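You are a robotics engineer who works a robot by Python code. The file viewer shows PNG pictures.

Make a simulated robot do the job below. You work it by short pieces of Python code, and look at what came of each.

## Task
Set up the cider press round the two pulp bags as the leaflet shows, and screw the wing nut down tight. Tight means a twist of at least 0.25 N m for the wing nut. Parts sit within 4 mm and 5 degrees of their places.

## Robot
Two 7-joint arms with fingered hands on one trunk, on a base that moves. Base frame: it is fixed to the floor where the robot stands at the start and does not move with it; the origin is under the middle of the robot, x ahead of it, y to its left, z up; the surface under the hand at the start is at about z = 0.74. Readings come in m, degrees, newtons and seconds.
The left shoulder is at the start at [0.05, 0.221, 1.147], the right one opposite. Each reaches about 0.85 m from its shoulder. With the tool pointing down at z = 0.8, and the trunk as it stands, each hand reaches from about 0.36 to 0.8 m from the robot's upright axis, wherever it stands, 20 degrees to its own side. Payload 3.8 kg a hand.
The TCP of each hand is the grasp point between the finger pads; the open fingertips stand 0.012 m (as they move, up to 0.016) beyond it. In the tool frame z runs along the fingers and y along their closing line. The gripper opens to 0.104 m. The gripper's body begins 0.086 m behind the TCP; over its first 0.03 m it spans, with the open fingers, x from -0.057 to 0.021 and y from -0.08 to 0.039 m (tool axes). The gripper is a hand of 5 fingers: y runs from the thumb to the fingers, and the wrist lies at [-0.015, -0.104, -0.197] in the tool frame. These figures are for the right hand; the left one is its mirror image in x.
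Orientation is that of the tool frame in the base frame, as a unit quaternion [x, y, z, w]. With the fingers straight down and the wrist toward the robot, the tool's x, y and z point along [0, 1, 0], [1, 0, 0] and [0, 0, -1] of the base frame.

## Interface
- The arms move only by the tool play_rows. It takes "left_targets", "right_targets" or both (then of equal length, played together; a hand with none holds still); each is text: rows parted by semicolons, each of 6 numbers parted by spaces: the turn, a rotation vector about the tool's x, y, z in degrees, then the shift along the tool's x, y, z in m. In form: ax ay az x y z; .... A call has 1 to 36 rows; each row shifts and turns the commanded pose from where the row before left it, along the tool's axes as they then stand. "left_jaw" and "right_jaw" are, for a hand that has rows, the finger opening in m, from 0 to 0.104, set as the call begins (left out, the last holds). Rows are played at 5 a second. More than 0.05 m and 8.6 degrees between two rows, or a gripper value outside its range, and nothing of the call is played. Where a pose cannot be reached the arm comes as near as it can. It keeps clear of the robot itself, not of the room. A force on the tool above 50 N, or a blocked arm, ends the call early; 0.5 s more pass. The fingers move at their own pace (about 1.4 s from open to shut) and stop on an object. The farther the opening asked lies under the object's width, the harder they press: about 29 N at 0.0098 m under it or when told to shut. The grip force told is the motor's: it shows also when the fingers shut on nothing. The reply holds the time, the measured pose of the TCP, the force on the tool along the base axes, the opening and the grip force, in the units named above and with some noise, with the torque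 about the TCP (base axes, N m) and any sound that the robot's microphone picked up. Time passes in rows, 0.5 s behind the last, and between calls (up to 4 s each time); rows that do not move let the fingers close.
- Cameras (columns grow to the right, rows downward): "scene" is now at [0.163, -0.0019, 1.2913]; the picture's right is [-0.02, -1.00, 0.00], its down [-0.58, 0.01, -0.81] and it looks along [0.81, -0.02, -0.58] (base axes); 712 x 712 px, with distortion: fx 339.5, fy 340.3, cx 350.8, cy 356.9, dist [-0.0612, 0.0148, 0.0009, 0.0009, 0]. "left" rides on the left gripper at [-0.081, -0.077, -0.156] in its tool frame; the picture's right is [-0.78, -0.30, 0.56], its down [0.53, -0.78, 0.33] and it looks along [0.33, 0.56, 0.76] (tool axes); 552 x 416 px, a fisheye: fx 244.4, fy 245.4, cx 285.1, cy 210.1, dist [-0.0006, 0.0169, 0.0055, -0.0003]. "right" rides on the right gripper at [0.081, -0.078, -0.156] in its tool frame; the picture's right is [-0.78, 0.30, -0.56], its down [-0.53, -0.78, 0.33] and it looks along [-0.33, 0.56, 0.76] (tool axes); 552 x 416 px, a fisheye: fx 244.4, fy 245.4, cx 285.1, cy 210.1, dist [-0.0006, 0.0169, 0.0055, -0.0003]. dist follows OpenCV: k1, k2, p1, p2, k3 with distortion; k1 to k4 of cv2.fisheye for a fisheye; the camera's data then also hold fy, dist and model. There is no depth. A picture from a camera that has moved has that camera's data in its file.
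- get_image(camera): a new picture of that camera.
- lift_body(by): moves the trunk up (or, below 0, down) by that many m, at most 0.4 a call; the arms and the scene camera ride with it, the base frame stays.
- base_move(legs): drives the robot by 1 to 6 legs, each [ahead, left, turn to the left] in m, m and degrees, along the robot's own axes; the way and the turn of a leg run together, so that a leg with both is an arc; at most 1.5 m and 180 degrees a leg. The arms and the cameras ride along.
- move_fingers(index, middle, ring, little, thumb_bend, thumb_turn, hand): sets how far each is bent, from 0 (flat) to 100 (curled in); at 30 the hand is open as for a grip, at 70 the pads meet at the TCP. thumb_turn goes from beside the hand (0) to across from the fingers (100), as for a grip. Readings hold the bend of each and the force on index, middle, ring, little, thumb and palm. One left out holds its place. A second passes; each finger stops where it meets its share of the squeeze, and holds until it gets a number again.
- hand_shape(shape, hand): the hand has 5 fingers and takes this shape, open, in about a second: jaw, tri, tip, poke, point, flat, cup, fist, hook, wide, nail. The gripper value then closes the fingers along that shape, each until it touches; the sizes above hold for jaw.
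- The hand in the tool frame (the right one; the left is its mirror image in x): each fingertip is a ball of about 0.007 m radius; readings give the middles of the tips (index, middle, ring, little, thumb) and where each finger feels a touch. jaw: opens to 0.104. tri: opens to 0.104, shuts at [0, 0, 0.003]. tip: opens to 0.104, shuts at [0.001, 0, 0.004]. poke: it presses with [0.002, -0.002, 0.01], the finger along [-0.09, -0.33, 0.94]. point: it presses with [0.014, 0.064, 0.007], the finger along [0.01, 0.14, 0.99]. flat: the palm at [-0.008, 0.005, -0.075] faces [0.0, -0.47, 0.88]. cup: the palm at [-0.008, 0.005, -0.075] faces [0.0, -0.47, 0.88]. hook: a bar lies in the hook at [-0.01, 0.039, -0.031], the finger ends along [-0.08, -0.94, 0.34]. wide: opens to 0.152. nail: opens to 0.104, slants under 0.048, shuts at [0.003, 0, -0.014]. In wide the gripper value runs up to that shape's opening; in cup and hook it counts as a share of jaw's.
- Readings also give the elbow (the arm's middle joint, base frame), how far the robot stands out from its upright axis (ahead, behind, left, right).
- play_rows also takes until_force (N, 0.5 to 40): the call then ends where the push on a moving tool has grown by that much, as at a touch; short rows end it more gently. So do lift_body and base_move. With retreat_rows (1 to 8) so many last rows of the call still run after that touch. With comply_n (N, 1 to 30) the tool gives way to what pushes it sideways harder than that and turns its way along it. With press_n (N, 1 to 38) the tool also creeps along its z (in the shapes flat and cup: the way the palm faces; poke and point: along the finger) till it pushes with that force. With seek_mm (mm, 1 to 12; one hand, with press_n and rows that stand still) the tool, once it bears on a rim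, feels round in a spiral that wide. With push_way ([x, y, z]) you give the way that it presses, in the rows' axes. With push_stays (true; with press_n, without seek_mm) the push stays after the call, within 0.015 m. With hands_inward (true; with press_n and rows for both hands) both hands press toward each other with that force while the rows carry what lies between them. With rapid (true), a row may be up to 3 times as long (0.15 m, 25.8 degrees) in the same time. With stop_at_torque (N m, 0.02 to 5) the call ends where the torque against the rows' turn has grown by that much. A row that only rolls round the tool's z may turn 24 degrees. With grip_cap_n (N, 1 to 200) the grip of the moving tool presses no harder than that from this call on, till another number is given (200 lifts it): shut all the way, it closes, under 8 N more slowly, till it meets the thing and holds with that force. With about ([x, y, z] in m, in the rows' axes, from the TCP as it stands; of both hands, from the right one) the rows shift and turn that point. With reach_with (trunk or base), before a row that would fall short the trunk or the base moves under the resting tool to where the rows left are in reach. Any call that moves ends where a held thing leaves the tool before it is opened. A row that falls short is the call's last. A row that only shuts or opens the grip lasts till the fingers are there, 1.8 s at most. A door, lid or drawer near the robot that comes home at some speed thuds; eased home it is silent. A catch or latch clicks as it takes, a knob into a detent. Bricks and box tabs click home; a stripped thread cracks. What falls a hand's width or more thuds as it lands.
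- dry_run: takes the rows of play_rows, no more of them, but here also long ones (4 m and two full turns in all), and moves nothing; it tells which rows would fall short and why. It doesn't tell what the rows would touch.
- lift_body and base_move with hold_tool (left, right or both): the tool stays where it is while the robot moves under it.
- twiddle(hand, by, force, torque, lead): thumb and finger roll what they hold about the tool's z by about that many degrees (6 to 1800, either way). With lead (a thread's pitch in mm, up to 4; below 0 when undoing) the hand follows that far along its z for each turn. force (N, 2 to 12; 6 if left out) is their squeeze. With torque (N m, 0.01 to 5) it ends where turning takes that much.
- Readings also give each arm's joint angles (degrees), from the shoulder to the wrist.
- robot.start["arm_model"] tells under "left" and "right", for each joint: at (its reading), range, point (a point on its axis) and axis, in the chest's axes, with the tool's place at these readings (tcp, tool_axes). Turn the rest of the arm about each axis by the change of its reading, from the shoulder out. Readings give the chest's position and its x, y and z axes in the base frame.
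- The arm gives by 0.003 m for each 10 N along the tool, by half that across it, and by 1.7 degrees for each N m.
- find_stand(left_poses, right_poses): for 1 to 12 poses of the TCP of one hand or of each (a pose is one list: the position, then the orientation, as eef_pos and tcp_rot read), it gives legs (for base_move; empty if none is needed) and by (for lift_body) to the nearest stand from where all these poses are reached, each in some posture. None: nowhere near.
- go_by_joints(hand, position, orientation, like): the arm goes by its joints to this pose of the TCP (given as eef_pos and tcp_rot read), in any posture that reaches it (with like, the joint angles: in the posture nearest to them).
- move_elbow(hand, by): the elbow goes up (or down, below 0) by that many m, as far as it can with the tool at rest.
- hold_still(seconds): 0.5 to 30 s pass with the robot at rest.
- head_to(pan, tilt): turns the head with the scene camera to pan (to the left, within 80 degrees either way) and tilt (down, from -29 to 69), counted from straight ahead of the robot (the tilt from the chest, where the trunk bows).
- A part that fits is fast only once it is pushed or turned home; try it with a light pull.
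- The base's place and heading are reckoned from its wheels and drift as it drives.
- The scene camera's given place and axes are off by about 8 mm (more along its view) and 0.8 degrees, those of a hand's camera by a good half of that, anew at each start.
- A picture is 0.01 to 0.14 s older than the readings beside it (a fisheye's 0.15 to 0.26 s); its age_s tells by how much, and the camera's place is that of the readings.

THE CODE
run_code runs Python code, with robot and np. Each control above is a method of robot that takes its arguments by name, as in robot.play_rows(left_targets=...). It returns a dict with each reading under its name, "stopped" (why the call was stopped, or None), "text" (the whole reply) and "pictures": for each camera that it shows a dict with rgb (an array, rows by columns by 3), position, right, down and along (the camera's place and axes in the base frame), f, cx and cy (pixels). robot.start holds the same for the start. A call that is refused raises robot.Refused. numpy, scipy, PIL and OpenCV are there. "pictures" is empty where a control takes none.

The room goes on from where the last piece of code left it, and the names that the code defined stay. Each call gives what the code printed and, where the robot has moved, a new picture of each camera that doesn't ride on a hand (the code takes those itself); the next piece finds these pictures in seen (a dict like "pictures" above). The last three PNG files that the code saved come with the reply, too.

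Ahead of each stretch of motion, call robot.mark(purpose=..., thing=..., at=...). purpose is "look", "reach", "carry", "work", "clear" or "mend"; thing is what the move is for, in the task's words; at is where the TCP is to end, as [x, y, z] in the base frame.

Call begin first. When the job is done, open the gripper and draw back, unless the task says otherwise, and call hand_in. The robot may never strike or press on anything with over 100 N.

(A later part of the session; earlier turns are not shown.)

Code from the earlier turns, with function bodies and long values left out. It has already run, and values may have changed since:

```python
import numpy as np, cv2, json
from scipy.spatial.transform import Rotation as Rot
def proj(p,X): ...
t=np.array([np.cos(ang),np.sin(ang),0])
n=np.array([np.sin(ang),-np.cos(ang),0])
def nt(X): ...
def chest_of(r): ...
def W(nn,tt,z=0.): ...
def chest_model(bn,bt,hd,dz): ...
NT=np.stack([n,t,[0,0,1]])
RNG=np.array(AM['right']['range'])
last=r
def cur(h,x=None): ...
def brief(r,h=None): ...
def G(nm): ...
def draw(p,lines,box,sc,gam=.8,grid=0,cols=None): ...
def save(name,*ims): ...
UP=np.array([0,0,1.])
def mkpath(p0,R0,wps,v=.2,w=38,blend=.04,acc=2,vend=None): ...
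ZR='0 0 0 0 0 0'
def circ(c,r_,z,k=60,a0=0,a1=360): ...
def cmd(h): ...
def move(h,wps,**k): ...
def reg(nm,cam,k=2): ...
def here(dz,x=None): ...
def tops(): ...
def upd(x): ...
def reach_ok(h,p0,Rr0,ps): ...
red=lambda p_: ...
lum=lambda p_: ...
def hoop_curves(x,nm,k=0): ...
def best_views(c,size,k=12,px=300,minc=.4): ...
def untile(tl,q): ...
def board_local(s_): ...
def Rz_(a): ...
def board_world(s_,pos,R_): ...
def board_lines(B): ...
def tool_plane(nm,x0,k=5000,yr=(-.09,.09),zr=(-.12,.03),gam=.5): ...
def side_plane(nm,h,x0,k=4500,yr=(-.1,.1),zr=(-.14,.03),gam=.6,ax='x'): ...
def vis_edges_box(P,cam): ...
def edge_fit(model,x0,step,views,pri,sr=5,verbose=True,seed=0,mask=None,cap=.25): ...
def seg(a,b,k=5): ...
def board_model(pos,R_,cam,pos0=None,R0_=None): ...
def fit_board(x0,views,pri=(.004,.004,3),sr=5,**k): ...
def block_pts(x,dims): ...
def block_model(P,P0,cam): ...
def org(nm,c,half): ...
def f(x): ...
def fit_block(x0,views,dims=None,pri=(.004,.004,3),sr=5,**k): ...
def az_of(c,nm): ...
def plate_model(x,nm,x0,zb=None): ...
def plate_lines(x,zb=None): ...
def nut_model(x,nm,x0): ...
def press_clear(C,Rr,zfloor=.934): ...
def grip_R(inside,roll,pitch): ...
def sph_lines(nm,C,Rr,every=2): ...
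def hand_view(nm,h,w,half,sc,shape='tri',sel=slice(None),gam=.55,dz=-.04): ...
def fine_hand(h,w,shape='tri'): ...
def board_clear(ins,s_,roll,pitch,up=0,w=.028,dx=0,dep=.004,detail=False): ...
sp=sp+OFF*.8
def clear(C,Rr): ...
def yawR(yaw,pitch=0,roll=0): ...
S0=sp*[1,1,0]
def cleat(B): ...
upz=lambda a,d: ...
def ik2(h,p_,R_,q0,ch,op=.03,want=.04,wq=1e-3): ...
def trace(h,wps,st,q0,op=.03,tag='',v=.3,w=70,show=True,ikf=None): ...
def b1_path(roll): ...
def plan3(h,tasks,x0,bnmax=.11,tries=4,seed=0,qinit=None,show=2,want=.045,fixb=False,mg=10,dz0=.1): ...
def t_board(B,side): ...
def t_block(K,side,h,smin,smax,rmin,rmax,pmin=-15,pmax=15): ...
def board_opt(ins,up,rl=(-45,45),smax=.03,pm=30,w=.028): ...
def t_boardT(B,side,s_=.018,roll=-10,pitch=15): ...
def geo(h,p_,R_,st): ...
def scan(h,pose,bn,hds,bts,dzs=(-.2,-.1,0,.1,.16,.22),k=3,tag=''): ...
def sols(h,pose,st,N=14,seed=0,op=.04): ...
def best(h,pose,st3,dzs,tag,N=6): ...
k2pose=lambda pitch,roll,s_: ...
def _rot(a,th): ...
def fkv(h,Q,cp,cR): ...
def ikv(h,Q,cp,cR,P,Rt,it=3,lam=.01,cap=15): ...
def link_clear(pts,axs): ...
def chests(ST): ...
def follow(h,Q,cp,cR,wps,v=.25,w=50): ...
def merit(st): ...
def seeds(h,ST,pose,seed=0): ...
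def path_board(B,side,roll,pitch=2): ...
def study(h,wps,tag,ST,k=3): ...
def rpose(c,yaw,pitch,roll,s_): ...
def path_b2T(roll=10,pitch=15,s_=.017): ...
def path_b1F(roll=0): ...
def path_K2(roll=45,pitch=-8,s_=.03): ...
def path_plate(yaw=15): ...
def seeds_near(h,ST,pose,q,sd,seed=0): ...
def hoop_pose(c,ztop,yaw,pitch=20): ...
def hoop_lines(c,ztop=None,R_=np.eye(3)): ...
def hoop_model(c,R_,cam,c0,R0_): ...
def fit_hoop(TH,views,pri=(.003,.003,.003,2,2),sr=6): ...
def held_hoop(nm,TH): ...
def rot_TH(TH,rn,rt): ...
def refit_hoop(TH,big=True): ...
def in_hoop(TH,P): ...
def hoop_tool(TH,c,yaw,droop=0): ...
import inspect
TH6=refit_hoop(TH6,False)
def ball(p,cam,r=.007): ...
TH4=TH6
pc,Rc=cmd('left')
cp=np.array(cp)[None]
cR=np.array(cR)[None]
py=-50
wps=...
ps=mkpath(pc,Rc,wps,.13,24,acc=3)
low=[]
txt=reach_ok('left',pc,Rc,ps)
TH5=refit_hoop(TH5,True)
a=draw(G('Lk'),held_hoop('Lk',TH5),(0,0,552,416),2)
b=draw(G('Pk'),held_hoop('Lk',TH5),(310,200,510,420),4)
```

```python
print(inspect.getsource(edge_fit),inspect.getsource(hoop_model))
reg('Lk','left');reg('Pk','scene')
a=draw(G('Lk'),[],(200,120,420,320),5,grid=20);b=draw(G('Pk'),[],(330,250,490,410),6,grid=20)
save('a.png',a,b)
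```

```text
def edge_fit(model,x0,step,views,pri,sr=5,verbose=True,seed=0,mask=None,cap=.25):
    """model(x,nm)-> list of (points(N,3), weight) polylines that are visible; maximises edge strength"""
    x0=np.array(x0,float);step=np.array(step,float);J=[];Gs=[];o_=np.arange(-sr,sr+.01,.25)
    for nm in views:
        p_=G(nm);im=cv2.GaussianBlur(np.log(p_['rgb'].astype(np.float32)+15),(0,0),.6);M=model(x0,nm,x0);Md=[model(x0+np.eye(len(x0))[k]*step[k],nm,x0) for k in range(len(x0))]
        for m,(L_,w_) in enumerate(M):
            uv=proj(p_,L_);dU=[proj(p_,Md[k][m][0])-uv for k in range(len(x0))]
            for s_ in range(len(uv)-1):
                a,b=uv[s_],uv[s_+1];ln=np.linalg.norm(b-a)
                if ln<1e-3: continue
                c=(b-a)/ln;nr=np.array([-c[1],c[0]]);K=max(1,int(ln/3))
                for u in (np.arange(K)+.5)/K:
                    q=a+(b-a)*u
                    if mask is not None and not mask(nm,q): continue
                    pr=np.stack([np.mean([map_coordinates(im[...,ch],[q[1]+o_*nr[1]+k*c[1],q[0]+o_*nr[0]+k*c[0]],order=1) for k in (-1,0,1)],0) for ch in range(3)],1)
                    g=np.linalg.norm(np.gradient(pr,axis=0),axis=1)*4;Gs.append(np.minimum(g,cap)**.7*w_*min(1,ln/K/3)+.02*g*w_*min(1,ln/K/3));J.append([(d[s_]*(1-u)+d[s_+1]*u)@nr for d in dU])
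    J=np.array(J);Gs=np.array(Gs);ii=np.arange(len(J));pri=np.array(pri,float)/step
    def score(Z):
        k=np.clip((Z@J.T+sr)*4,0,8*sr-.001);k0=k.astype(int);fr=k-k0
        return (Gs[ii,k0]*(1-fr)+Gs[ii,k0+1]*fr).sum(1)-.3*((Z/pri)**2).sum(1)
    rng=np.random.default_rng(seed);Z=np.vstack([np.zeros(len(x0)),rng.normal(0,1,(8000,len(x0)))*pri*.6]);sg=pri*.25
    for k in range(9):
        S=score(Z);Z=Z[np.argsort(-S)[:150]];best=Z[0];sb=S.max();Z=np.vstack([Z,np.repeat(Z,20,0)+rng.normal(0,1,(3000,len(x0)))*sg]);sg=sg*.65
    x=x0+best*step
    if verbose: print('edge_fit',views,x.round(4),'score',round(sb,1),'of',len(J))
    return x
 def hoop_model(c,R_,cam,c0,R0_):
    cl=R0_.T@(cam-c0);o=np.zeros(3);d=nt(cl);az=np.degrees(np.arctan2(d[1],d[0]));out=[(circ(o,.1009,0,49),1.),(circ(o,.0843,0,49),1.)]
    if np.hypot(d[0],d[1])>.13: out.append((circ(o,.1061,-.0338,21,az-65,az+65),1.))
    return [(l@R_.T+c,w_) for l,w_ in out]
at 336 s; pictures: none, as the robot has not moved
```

View /workdir/runs/start0/a.png

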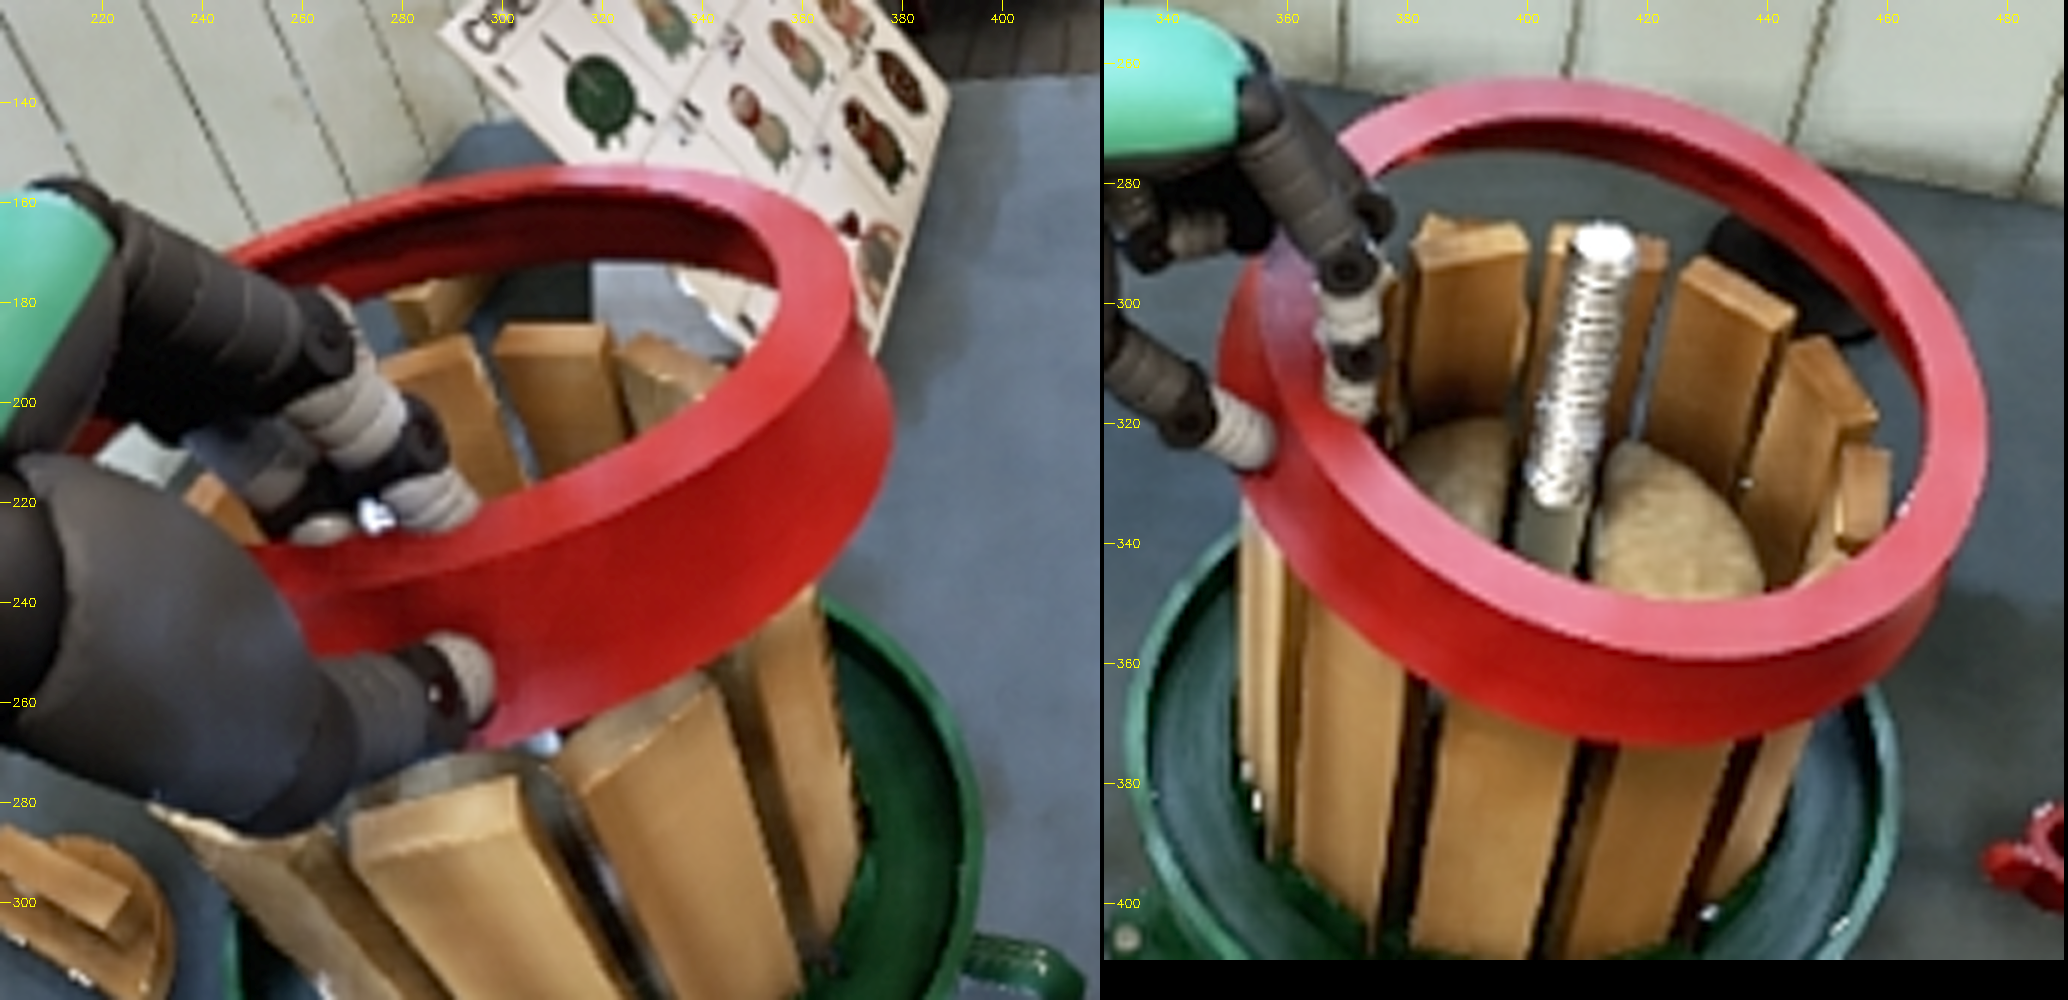

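```python
from scipy.optimize import least_squares
def hoop_from_pts(obs,c0):
    o=np.zeros(3);C=[circ(o,.1009,0,721),circ(o,.0843,0,721),circ(o,.1061,-.0338,721)]
    def mk(x): return c0+x[0]*n+x[1]*t+x[2]*UP,Rot.from_rotvec(np.radians(x[3]*n+x[4]*t)).as_matrix()
    def res(x):
        c,R_=mk(x);r=[]
        for nm,k,uv in obs:
            q=proj(G(nm),C[k]@R_.T+c);r+=list(np.linalg.norm(q[None]-uv[:,None],axis=2).min(1))
        return np.array(r)
    best=min((least_squares(res,np.array([0,0,0,a,b]),x_scale=[.001]*3+[1,1],diff_step=None) for a in (-8,0,8) for b in (-8,0,8)),key=lambda s:s.cost)
    print(best.x.round(4),np.sqrt(2*best.cost/len(best.fun)));return mk(best.x)
fs=lambda L:(np.array(L)-[1104,0])/6+[330,250]-.5
fh=lambda L:np.array(L)/5+[200,120]-.5
obs=[('Pk',0,fs([(1420,98),(1550,80),(1700,105),(1850,195),(1950,310),(1988,430),(1950,545),(1850,630),(1700,660),(1550,635),(1400,565),(1310,480),(1260,330)])),
('Pk',1,fs([(1440,140),(1560,118),(1700,150),(1830,235),(1910,340),(1927,430),(1890,530),(1800,585),(1690,602),(1560,575),(1440,505)])),
('Pk',2,fs([(1300,600),(1430,690),(1630,745),(1800,725),(1890,660)])),
('Lk',0,fh([(300,218),(450,180),(610,166),(750,186),(830,240),(853,310),(810,390),(700,475),(550,548),(400,582)])),
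('Lk',1,fh([(450,205),(600,194),(720,210),(775,280),(740,365),(640,437),(500,497),(380,535)])),
('Lk',2,fh([(890,420),(860,520),(800,595),(700,665),(560,728)]))]
c_,R_=hoop_from_pts(obs,S0*[1,1,0]+[0,0,1.04])
pt,Rt=cur('left');TH5=(Rt.T@(c_-pt),Rt.T@R_)
TH5=refit_hoop(TH5,False)
def stave_tops(): 
    return [circ(S0*[1,1,0],.081,.979),circ(S0*[1,1,0],.095,.979),[S0*[1,1,0]+[0,0,1.054]]]
ls=held_hoop('Lk',TH5)+stave_tops();cols=[(255,0,255)]*3+[(0,255,255)]*3
a=draw(G('Lk'),ls,(200,120,420,320),5,cols=cols);b=draw(G('Pk'),ls,(330,250,490,410),6,cols=cols)
save('ov1.png',a,b)
print(nt(S0),TH5[0], in_hoop(TH5,last['left_fingertips']))
```

```text
[-0.0195 -0.0098 -0.0038  9.6104 -3.3208] 0.8028685582733077
edge_fit ['Lk', 'Pk'] [ 0.0001 -0.0003  0.0003 -0.1369  0.0737] score 136.1 of 361
hoop top centre [0.5339 1.4565 1.0367] axis [-0.056 -0.165  0.985]
[0.5534 1.4667 0.    ] [-0.0012  0.0895  0.0432] [[ 0.0854  0.0007]
 [ 0.0867 -0.0082]
 [ 0.1432  0.0309]
 [ 0.1497  0.0293]
 [ 0.1077 -0.0148]]
at 336 s; pictures: none, as the robot has not moved
```

View /workdir/runs/start0/ov1.png

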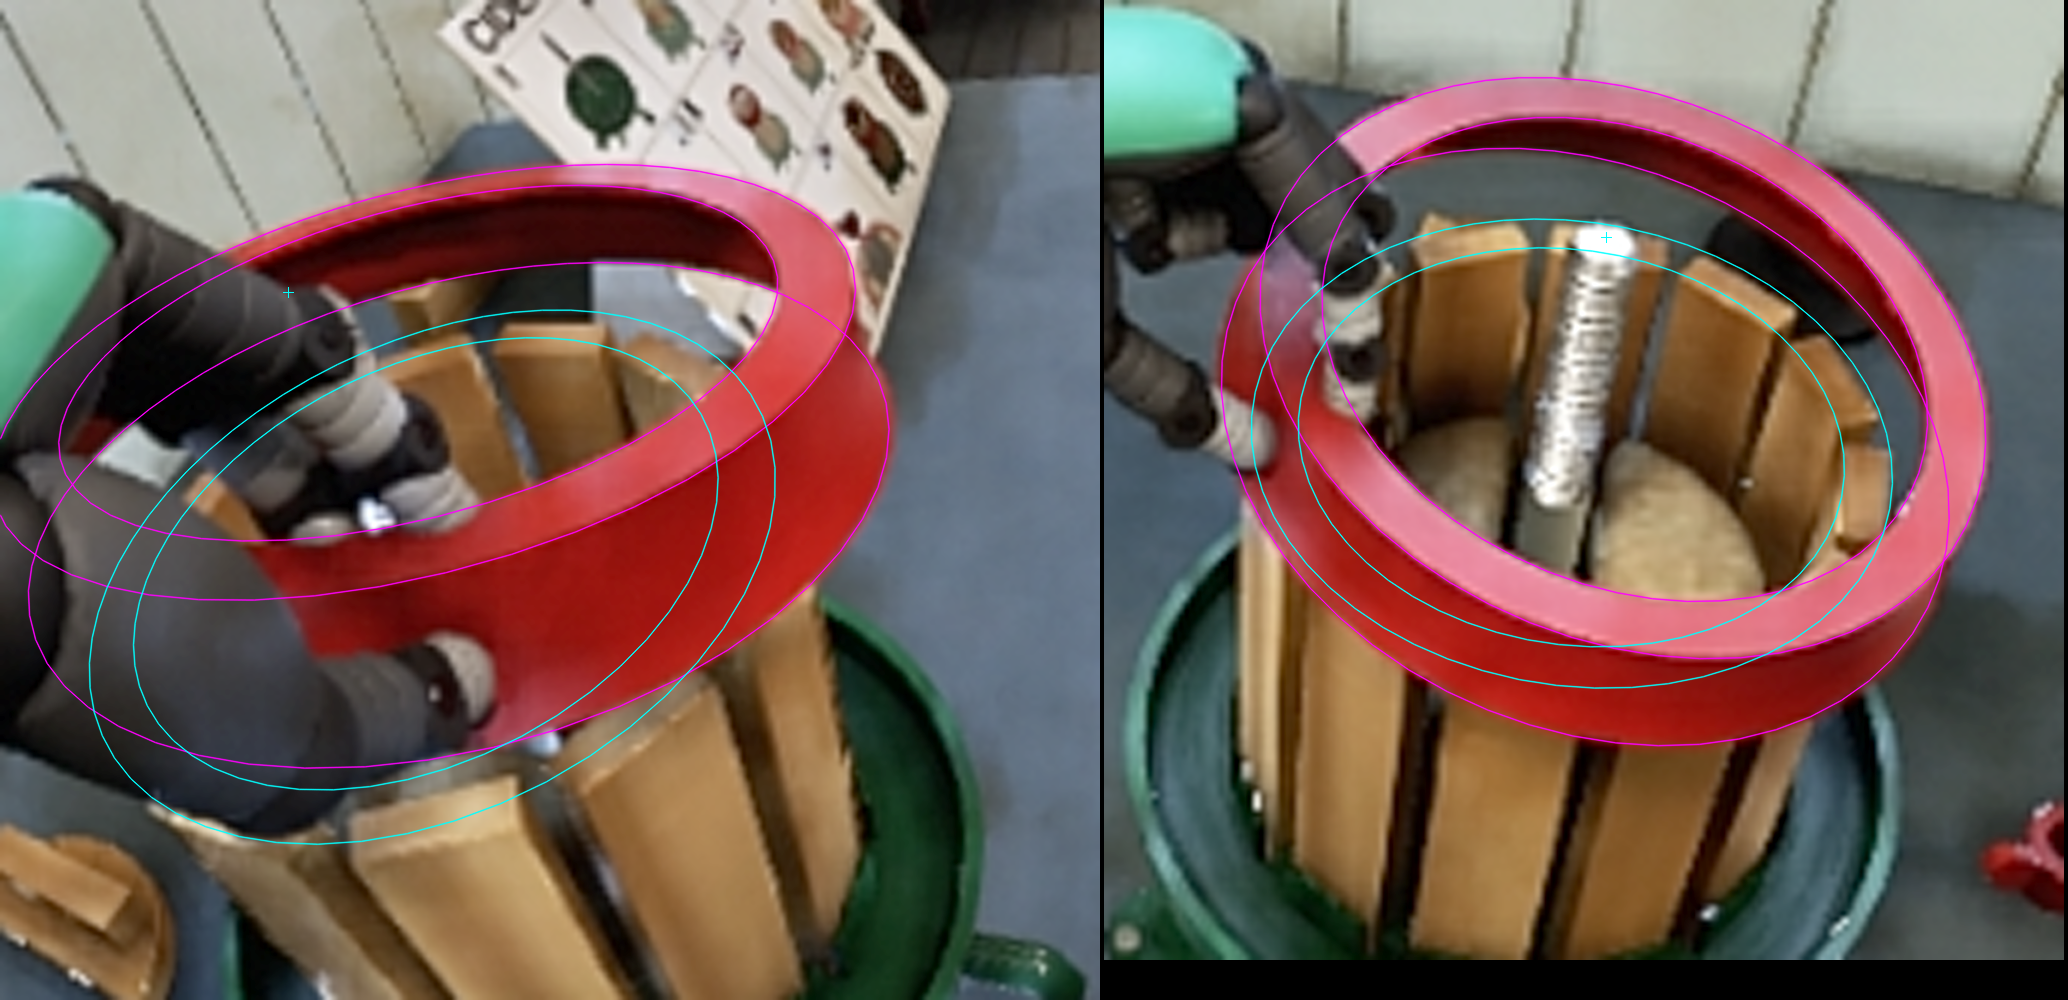

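```python
T_=tops();print(len(T_),np.array(T_[0]).shape,nt(T_[0][0]),nt(T_[0][1]),nt(T_[0][2]),nt(sp))
def notred(nm,q):
    im=G(nm)['rgb'];u,v=int(q[0]),int(q[1]);pa=im[max(0,v-2):v+3,max(0,u-2):u+3].reshape(-1,3).astype(int)
    if not len(pa): return False
    red=(pa[:,0]>pa[:,1]*1.7+10).any() or ((pa[:,0]>pa[:,1]+40)&(pa[:,2]>pa[:,1])).any()
    wood=((pa[:,0]>pa[:,2]+45)&(pa[:,1]>pa[:,2]+20)).any()
    return wood and not red
def ring_model(x,nm,x0): return [(np.array(l)+x[0]*n+x[1]*t+x[2]*UP,1.) for l in T_]
for vs in (['Lk'],['Pk'],['Lk','Pk']):
    xr=edge_fit(ring_model,np.zeros(3),[.001]*3,vs,(.004,.004,.002),6,mask=notred)
ls=[l for l,_ in ring_model(xr,0,0)]
a=draw(G('Lk'),ls,(200,120,420,320),5);b=draw(G('Pk'),ls,(330,250,490,410),6)
save('ov2.png',a,b)
```

```text
12 (5, 3) [0.5743 1.3857 0.979 ] [0.5807 1.3733 0.979 ] [0.614  1.3905 0.979 ] [0.5534 1.4667 0.    ]
edge_fit ['Lk'] [-0.0027  0.0011 -0.0041] score 18.5 of 60
edge_fit ['Pk'] [-0.0021  0.     -0.0009] score 17.1 of 48
edge_fit ['Lk', 'Pk'] [-0.0019  0.0012 -0.0038] score 34.3 of 108
at 336 s; pictures: none, as the robot has not moved
```

View /workdir/runs/start0/ov2.png

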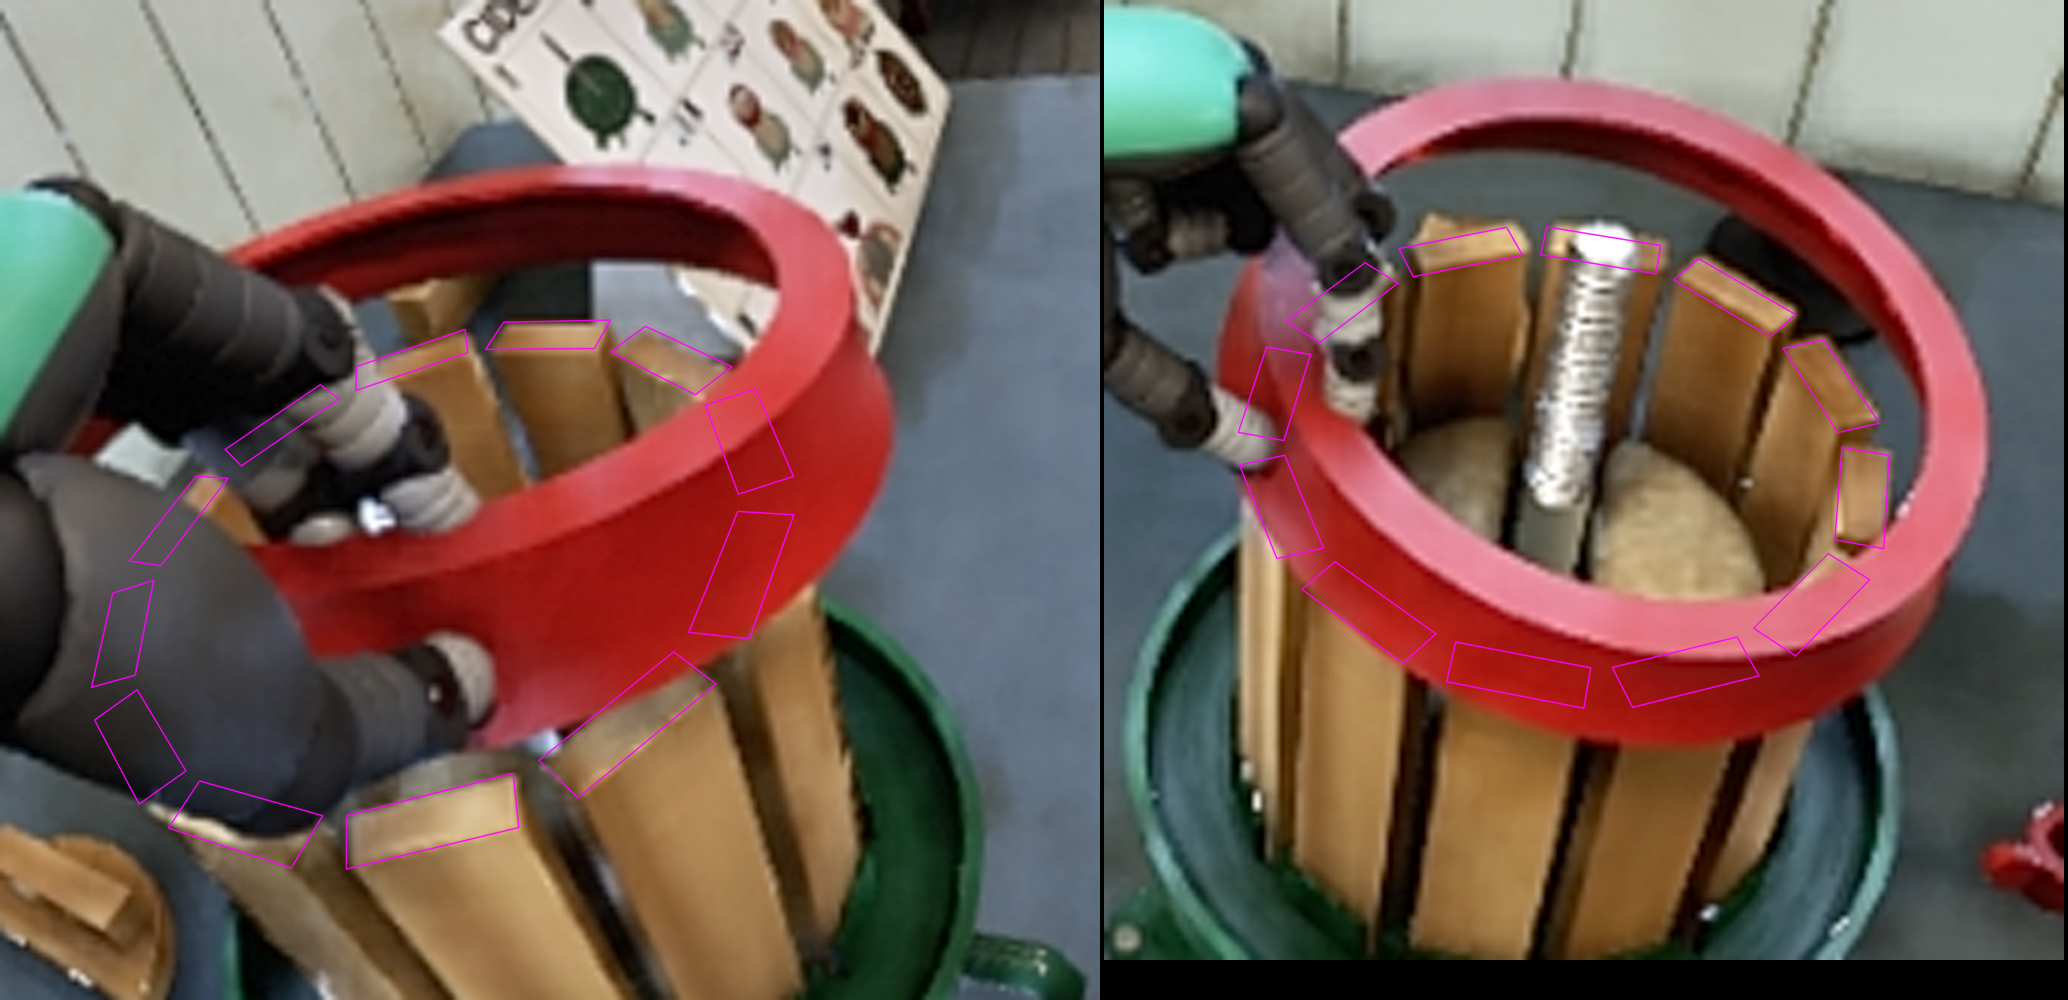

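```python
SH=W(.5515,1.4676);TH4=TH5
def hoop_state(TH):
    pt,Rt=cur('left');c=pt+Rt@TH[0];Rh=Rt@TH[1];b=c-.0338*Rh[:,2];e=nt(b)[:2]-nt(SH)[:2]
    print('bottom ring off mm',(e*1e3).round(1),'tilt',np.degrees(np.arccos(Rh[2,2])).round(1),'low',round(b[2]-.106*np.sqrt(1-Rh[2,2]**2),4),'tips',in_hoop(TH,last['left_fingertips'])[[0,1,4]].tolist());return c,Rh,e
c,Rh,e=hoop_state(TH4)
pc,Rc=cmd('left')
move('left',[(pc-e[0]*n-e[1]*t,Rc)],v=.04,acc=1,still=1)
reg('Lk','left');reg('Pk','scene')
TH5=refit_hoop(TH4,False);TH5=refit_hoop(TH5,False);c,Rh,e=hoop_state(TH5)
ls=held_hoop('Lk',TH5)
a=draw(G('Lk'),ls,(200,120,420,320),4);b=draw(G('Pk'),ls,(330,250,490,410),5)
save('a.png',a,b)
```

```text
bottom ring off mm [-15.7  -5.5] tilt 10.0 low 0.9849 tips [[0.0854, 0.0007], [0.0867, -0.0082], [0.1077, -0.0148]]
t 336.6 stopped None base [0.0307 1.4738] -8.100000000000001 chest [1.0271, 1.0585, 1.3125]
left nt [0.5036 1.5489 1.0423] F [0.3, 0.8, -5.3] M [0.51, -0.15, -0.03] w 0.0117 g 18.2 [15.2, 7.6, 0.1, 0.1, 21.0, 0.1] q [19.6, 51.7, -24.1, 105.5, 96.9, -50.7, -27.6]
  * left_touch [[-0.01, 0.0121, 0.0023], [0.0088, 0.017, -0.0043], None, None, [0.0021, -0.0096, 0.0067]]
  * left joints allow a turn about the tool's z of [150.0, -180.0]
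   off target mm [-1.1 -0.3  1.9] deg 0.47
edge_fit ['Lk', 'Pk'] [-0.001   0.      0.0002 -0.3379  0.4387] score 137.0 of 363
hoop top centre [0.5485 1.4609 1.0382] axis [-0.048 -0.161  0.986]
edge_fit ['Lk', 'Pk'] [0. 0. 0. 0. 0.] score 137.2 of 362
hoop top centre [0.5485 1.4609 1.0382] axis [-0.048 -0.161  0.986]
bottom ring off mm [-1.3 -1.2] tilt 9.7 low 0.987 tips [[0.0848, 0.0003], [0.0863, -0.0085], [0.1071, -0.0152]]
at 337 s; pictures: scene, a.png
```

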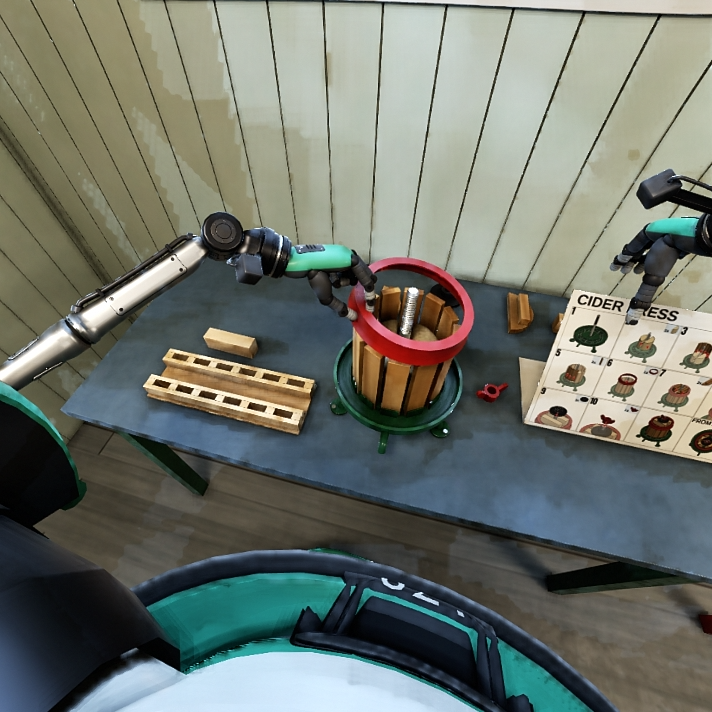

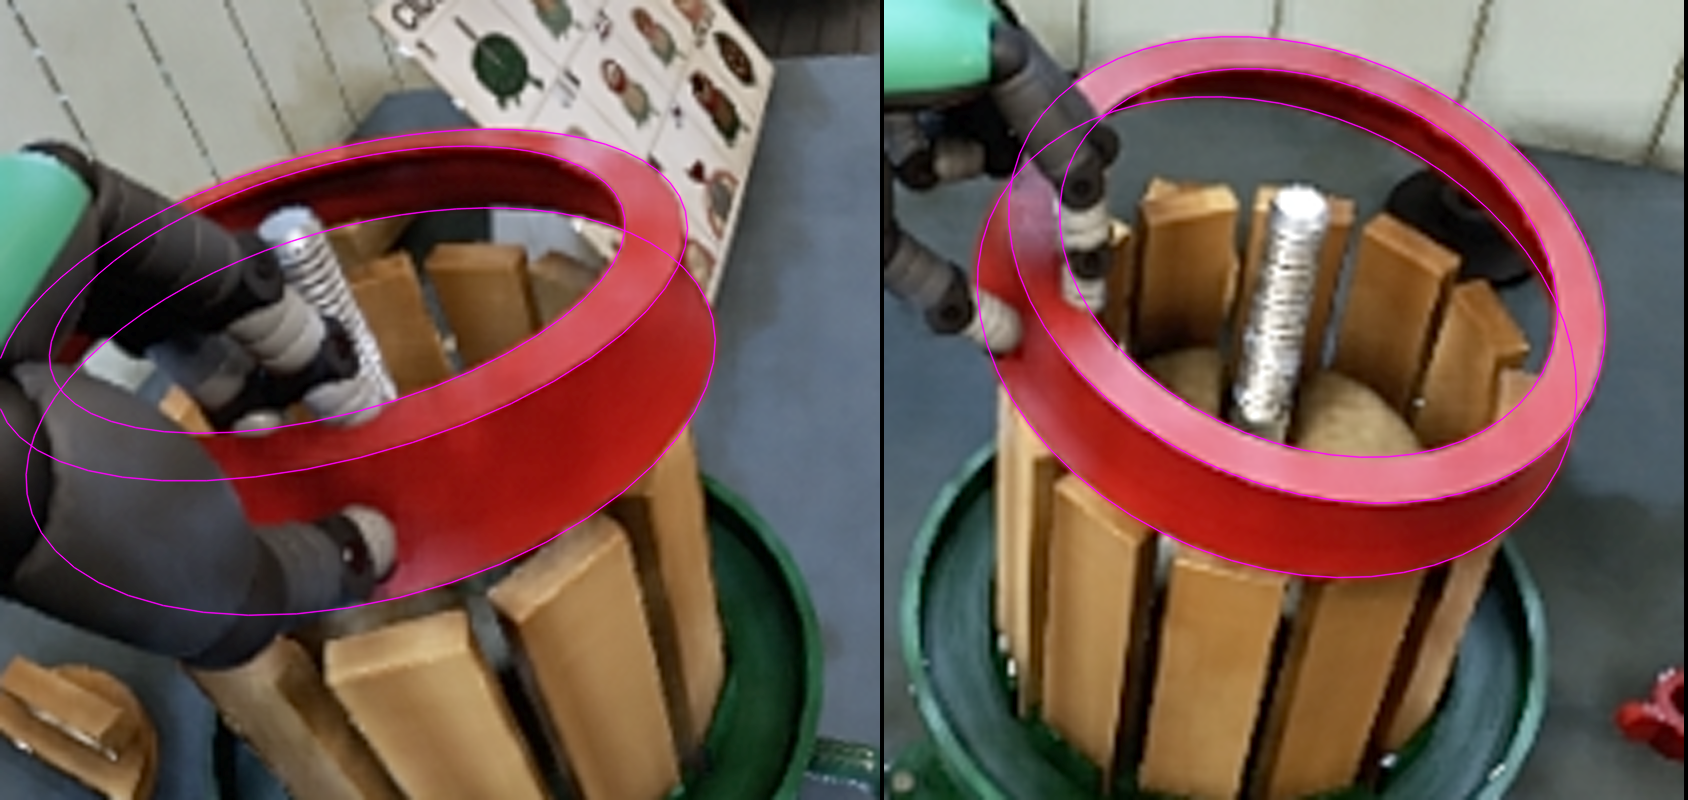

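```python
TH4=TH5
pc,Rc=cmd('left');p1=pc-e[0]*n-e[1]*t*.7
move('left',[(p1-.006*UP,Rc),(p1-.045*UP,Rc)],v=.03,acc=1,still=1,until_force=2.2)
reg('Lk','left');reg('Pk','scene')
TH5=refit_hoop(TH4,False);TH5=refit_hoop(TH5,False);c,Rh,e=hoop_state(TH5)
ls=held_hoop('Lk',TH5)
a=draw(G('Lk'),ls,(200,120,420,320),4);b=draw(G('Pk'),ls,(330,250,490,410),5)
save('a.png',a,b)
```

```text
t 339.0 stopped None base [0.0307 1.4738] -8.100000000000001 chest [1.027, 1.0586, 1.3125]
left nt [0.5049 1.5511 0.9953] F [1.1, 0.0, -4.2] M [0.39, -0.03, -0.02] w 0.0117 g 17.8 [14.0, 6.8, 0.0, 0.0, 18.9, 0.0] q [16.7, 48.5, -24.8, 100.7, 97.4, -49.1, -34.9]
  * left_touch [[-0.01, 0.0115, 0.0006], [0.01, 0.0179, -0.0041], None, None, [0.0008, -0.0091, 0.0058]]
  * left joints allow a turn about the tool's z of [150.0, -180.0]
   off target mm [-1.1  0.7 -0.4] deg 0.21
edge_fit ['Lk', 'Pk'] [ 0.0009  0.0004  0.     -1.1553  0.7221] score 127.1 of 341
hoop top centre [0.5509 1.4634 0.993 ] axis [-0.038 -0.136  0.99 ]
edge_fit ['Lk', 'Pk'] [-0.0001 -0.0002 -0.0002 -0.2577  0.0819] score 126.2 of 337
hoop top centre [0.5508 1.4632 0.9932] axis [-0.036 -0.131  0.991]
bottom ring off mm [0.5 0. ] tilt 7.8 low 0.9452 tips [[0.085, 0.0001], [0.0865, -0.0082], [0.1075, -0.0149]]
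at 339 s; pictures: scene, a.png
```

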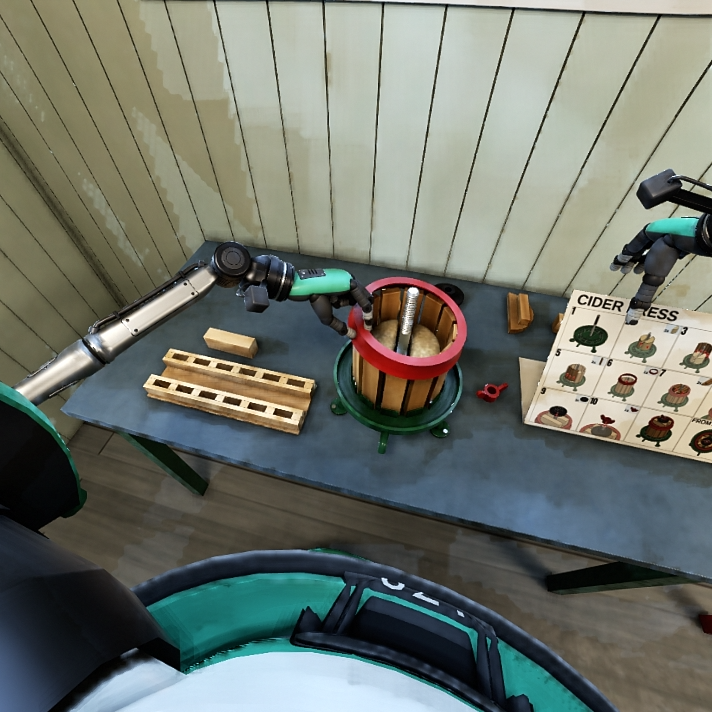

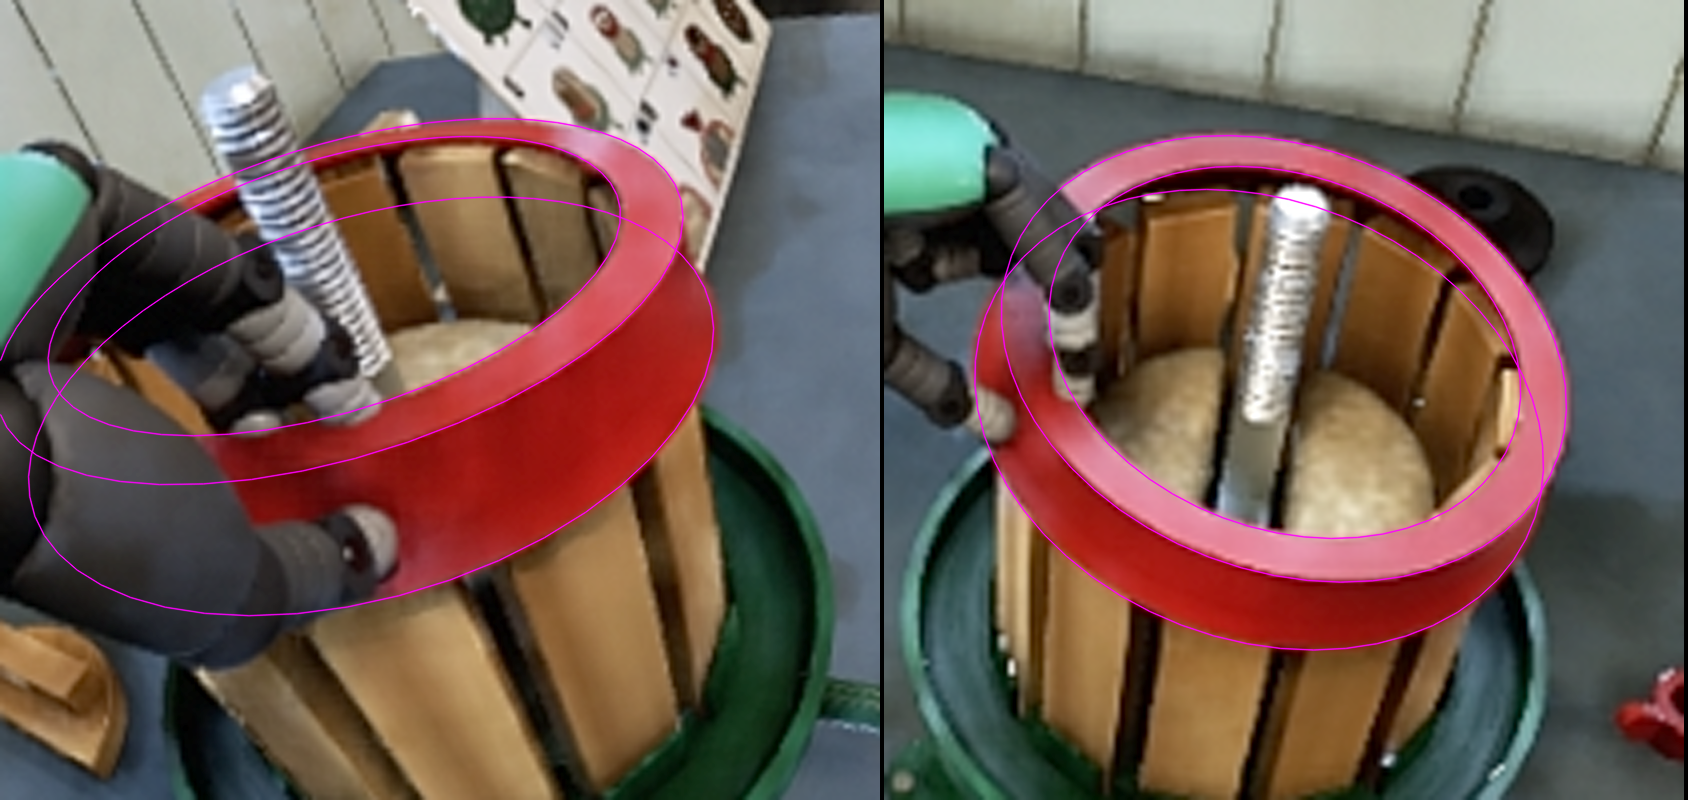

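```python
TH4=TH5
ax=Rh[:,2];lowd=ax*[1,1,0];lowd/=np.linalg.norm(lowd);piv=c+.092*(lowd-ax*(lowd@ax))
k_=np.cross(ax,UP);k_/=np.linalg.norm(k_);Qr=Rot.from_rotvec(np.radians(3.6)*k_).as_matrix()
pc,Rc=cmd('left');p1=piv+Qr@(pc-piv)+.001*(-lowd);print(NT@(p1-pc))
move('left',[(p1,Qr@Rc)],v=.02,w=6,acc=1,still=1,until_force=5)
reg('Lk','left');reg('Pk','scene')
TH5=refit_hoop(TH4,False);TH5=refit_hoop(TH5,False);c,Rh,e=hoop_state(TH5)
ls=held_hoop('Lk',TH5)
a=draw(G('Lk'),ls,(200,120,420,320),4);b=draw(G('Pk'),ls,(330,250,490,410),5)
save('a.png',a,b)
```

```text
[ 0.0004  0.0015 -0.0102]
t 340.2 stopped None base [0.0307 1.4738] -8.100000000000001 chest [1.0281, 1.0593, 1.3103]
left nt [0.5073 1.5506 0.9876] F [-1.1, 0.9, -3.6] M [0.4, -0.11, -0.02] w 0.0117 g 17.4 [14.7, 9.1, 0.0, 0.0, 20.3, 0.0] q [14.9, 46.2, -23.0, 97.2, 102.1, -49.8, -40.4]
  * left_touch [[-0.0091, 0.0119, 0.0018], [0.0099, 0.0152, -0.0003], None, None, [0.001, -0.01, 0.0067]]
  * left joints allow a turn about the tool's z of [140.0, -190.0]
   off target mm [ 0.8 -0.7  2.3] deg 0.2
edge_fit ['Lk', 'Pk'] [-0.0016  0.0009  0.0012  0.5367 -0.155 ] score 126.1 of 335
hoop top centre [0.5513 1.4634 0.991 ] axis [-0.026 -0.076  0.997]
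edge_fit ['Lk', 'Pk'] [-0.0006  0.0007  0.0007  0.043   0.1726] score 125.2 of 333
hoop top centre [0.5508 1.4641 0.9915] axis [-0.023 -0.077  0.997]
bottom ring off mm [ 0.  -0.9] tilt 4.6 low 0.9493 tips [[0.0825, -0.0015], [0.0842, -0.0099], [0.105, -0.0168]]
at 340 s; pictures: scene, a.png
```

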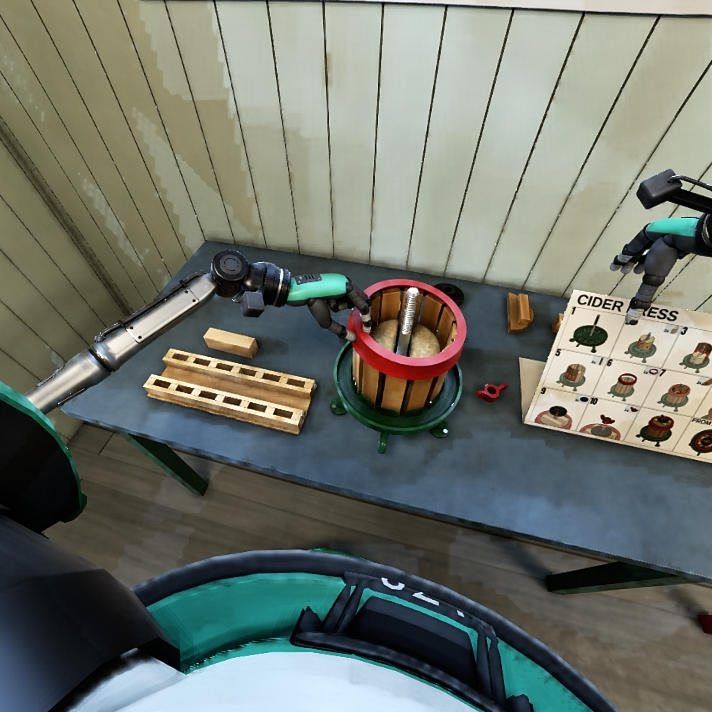

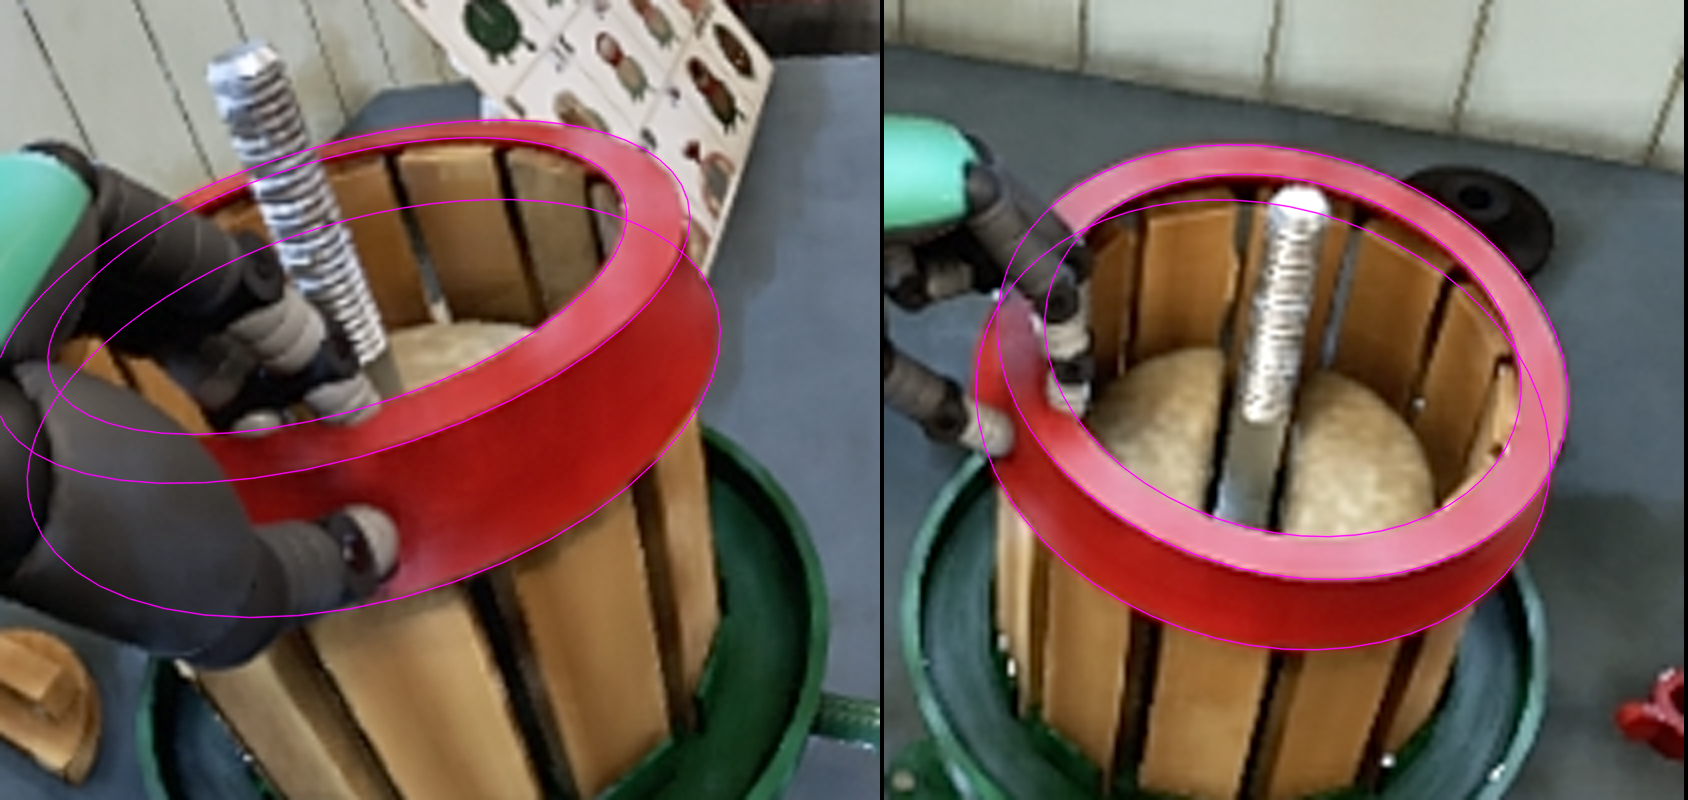

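```python
robot.mark(purpose='clear',thing='hoop',at=[float(v) for v in W(.40,1.65,1.15)])
upd(robot.play_rows(left_targets=';'.join([ZR]*2),left_jaw=.048));brief(last,'left')
reg('Lk','left');reg('Pk','scene')
pt,Rt=cur('left');TH5=(Rt.T@(SH+[0,0,.983]-pt),Rt.T)
TH5=refit_hoop(TH5,False);TH5=refit_hoop(TH5,False);c,Rh,e=hoop_state(TH5)
ls=held_hoop('Lk',TH5)
a=draw(G('Lk'),ls,(200,120,420,320),4);b=draw(G('Pk'),ls,(330,250,490,410),5)
save('a.png',a,b)
```

```text
t 342.1 stopped None base [0.0307 1.4738] -8.100000000000001 chest [1.028, 1.0595, 1.3103]
left nt [0.5064 1.5501 0.9874] F [0.3, 0.2, 0.2] M [-0.02, -0.03, -0.03] w 0.0488 g 0.1 [0.0, 0.1, 0.1, 0.1, 0.1, 0.0] q [14.9, 46.1, -23.0, 97.2, 102.1, -49.8, -40.4]
  * left_mean force [-0.07, -0.12, -0.53]
  * right_mean force [-0.05, 0.0, 0.0]
  * left joints allow a turn about the tool's z of [140.0, -190.0]
edge_fit ['Lk', 'Pk'] [-0.0002 -0.0017 -0.0001  0.0112 -0.0093] score 124.2 of 336
hoop top centre [0.5513 1.4659 0.9829] axis [-0. -0.  1.]
edge_fit ['Lk', 'Pk'] [-0.0002  0.      0.0008  0.2613 -0.617 ] score 123.8 of 336
hoop top centre [0.5511 1.4659 0.9838] axis [-0.011 -0.005  1.   ]
bottom ring off mm [-0.  -1.5] tilt 0.7 low 0.9487 tips [[0.0658, 0.0165], [0.0671, 0.0093], [0.1223, -0.012]]
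at 342 s; pictures: scene, a.png
```

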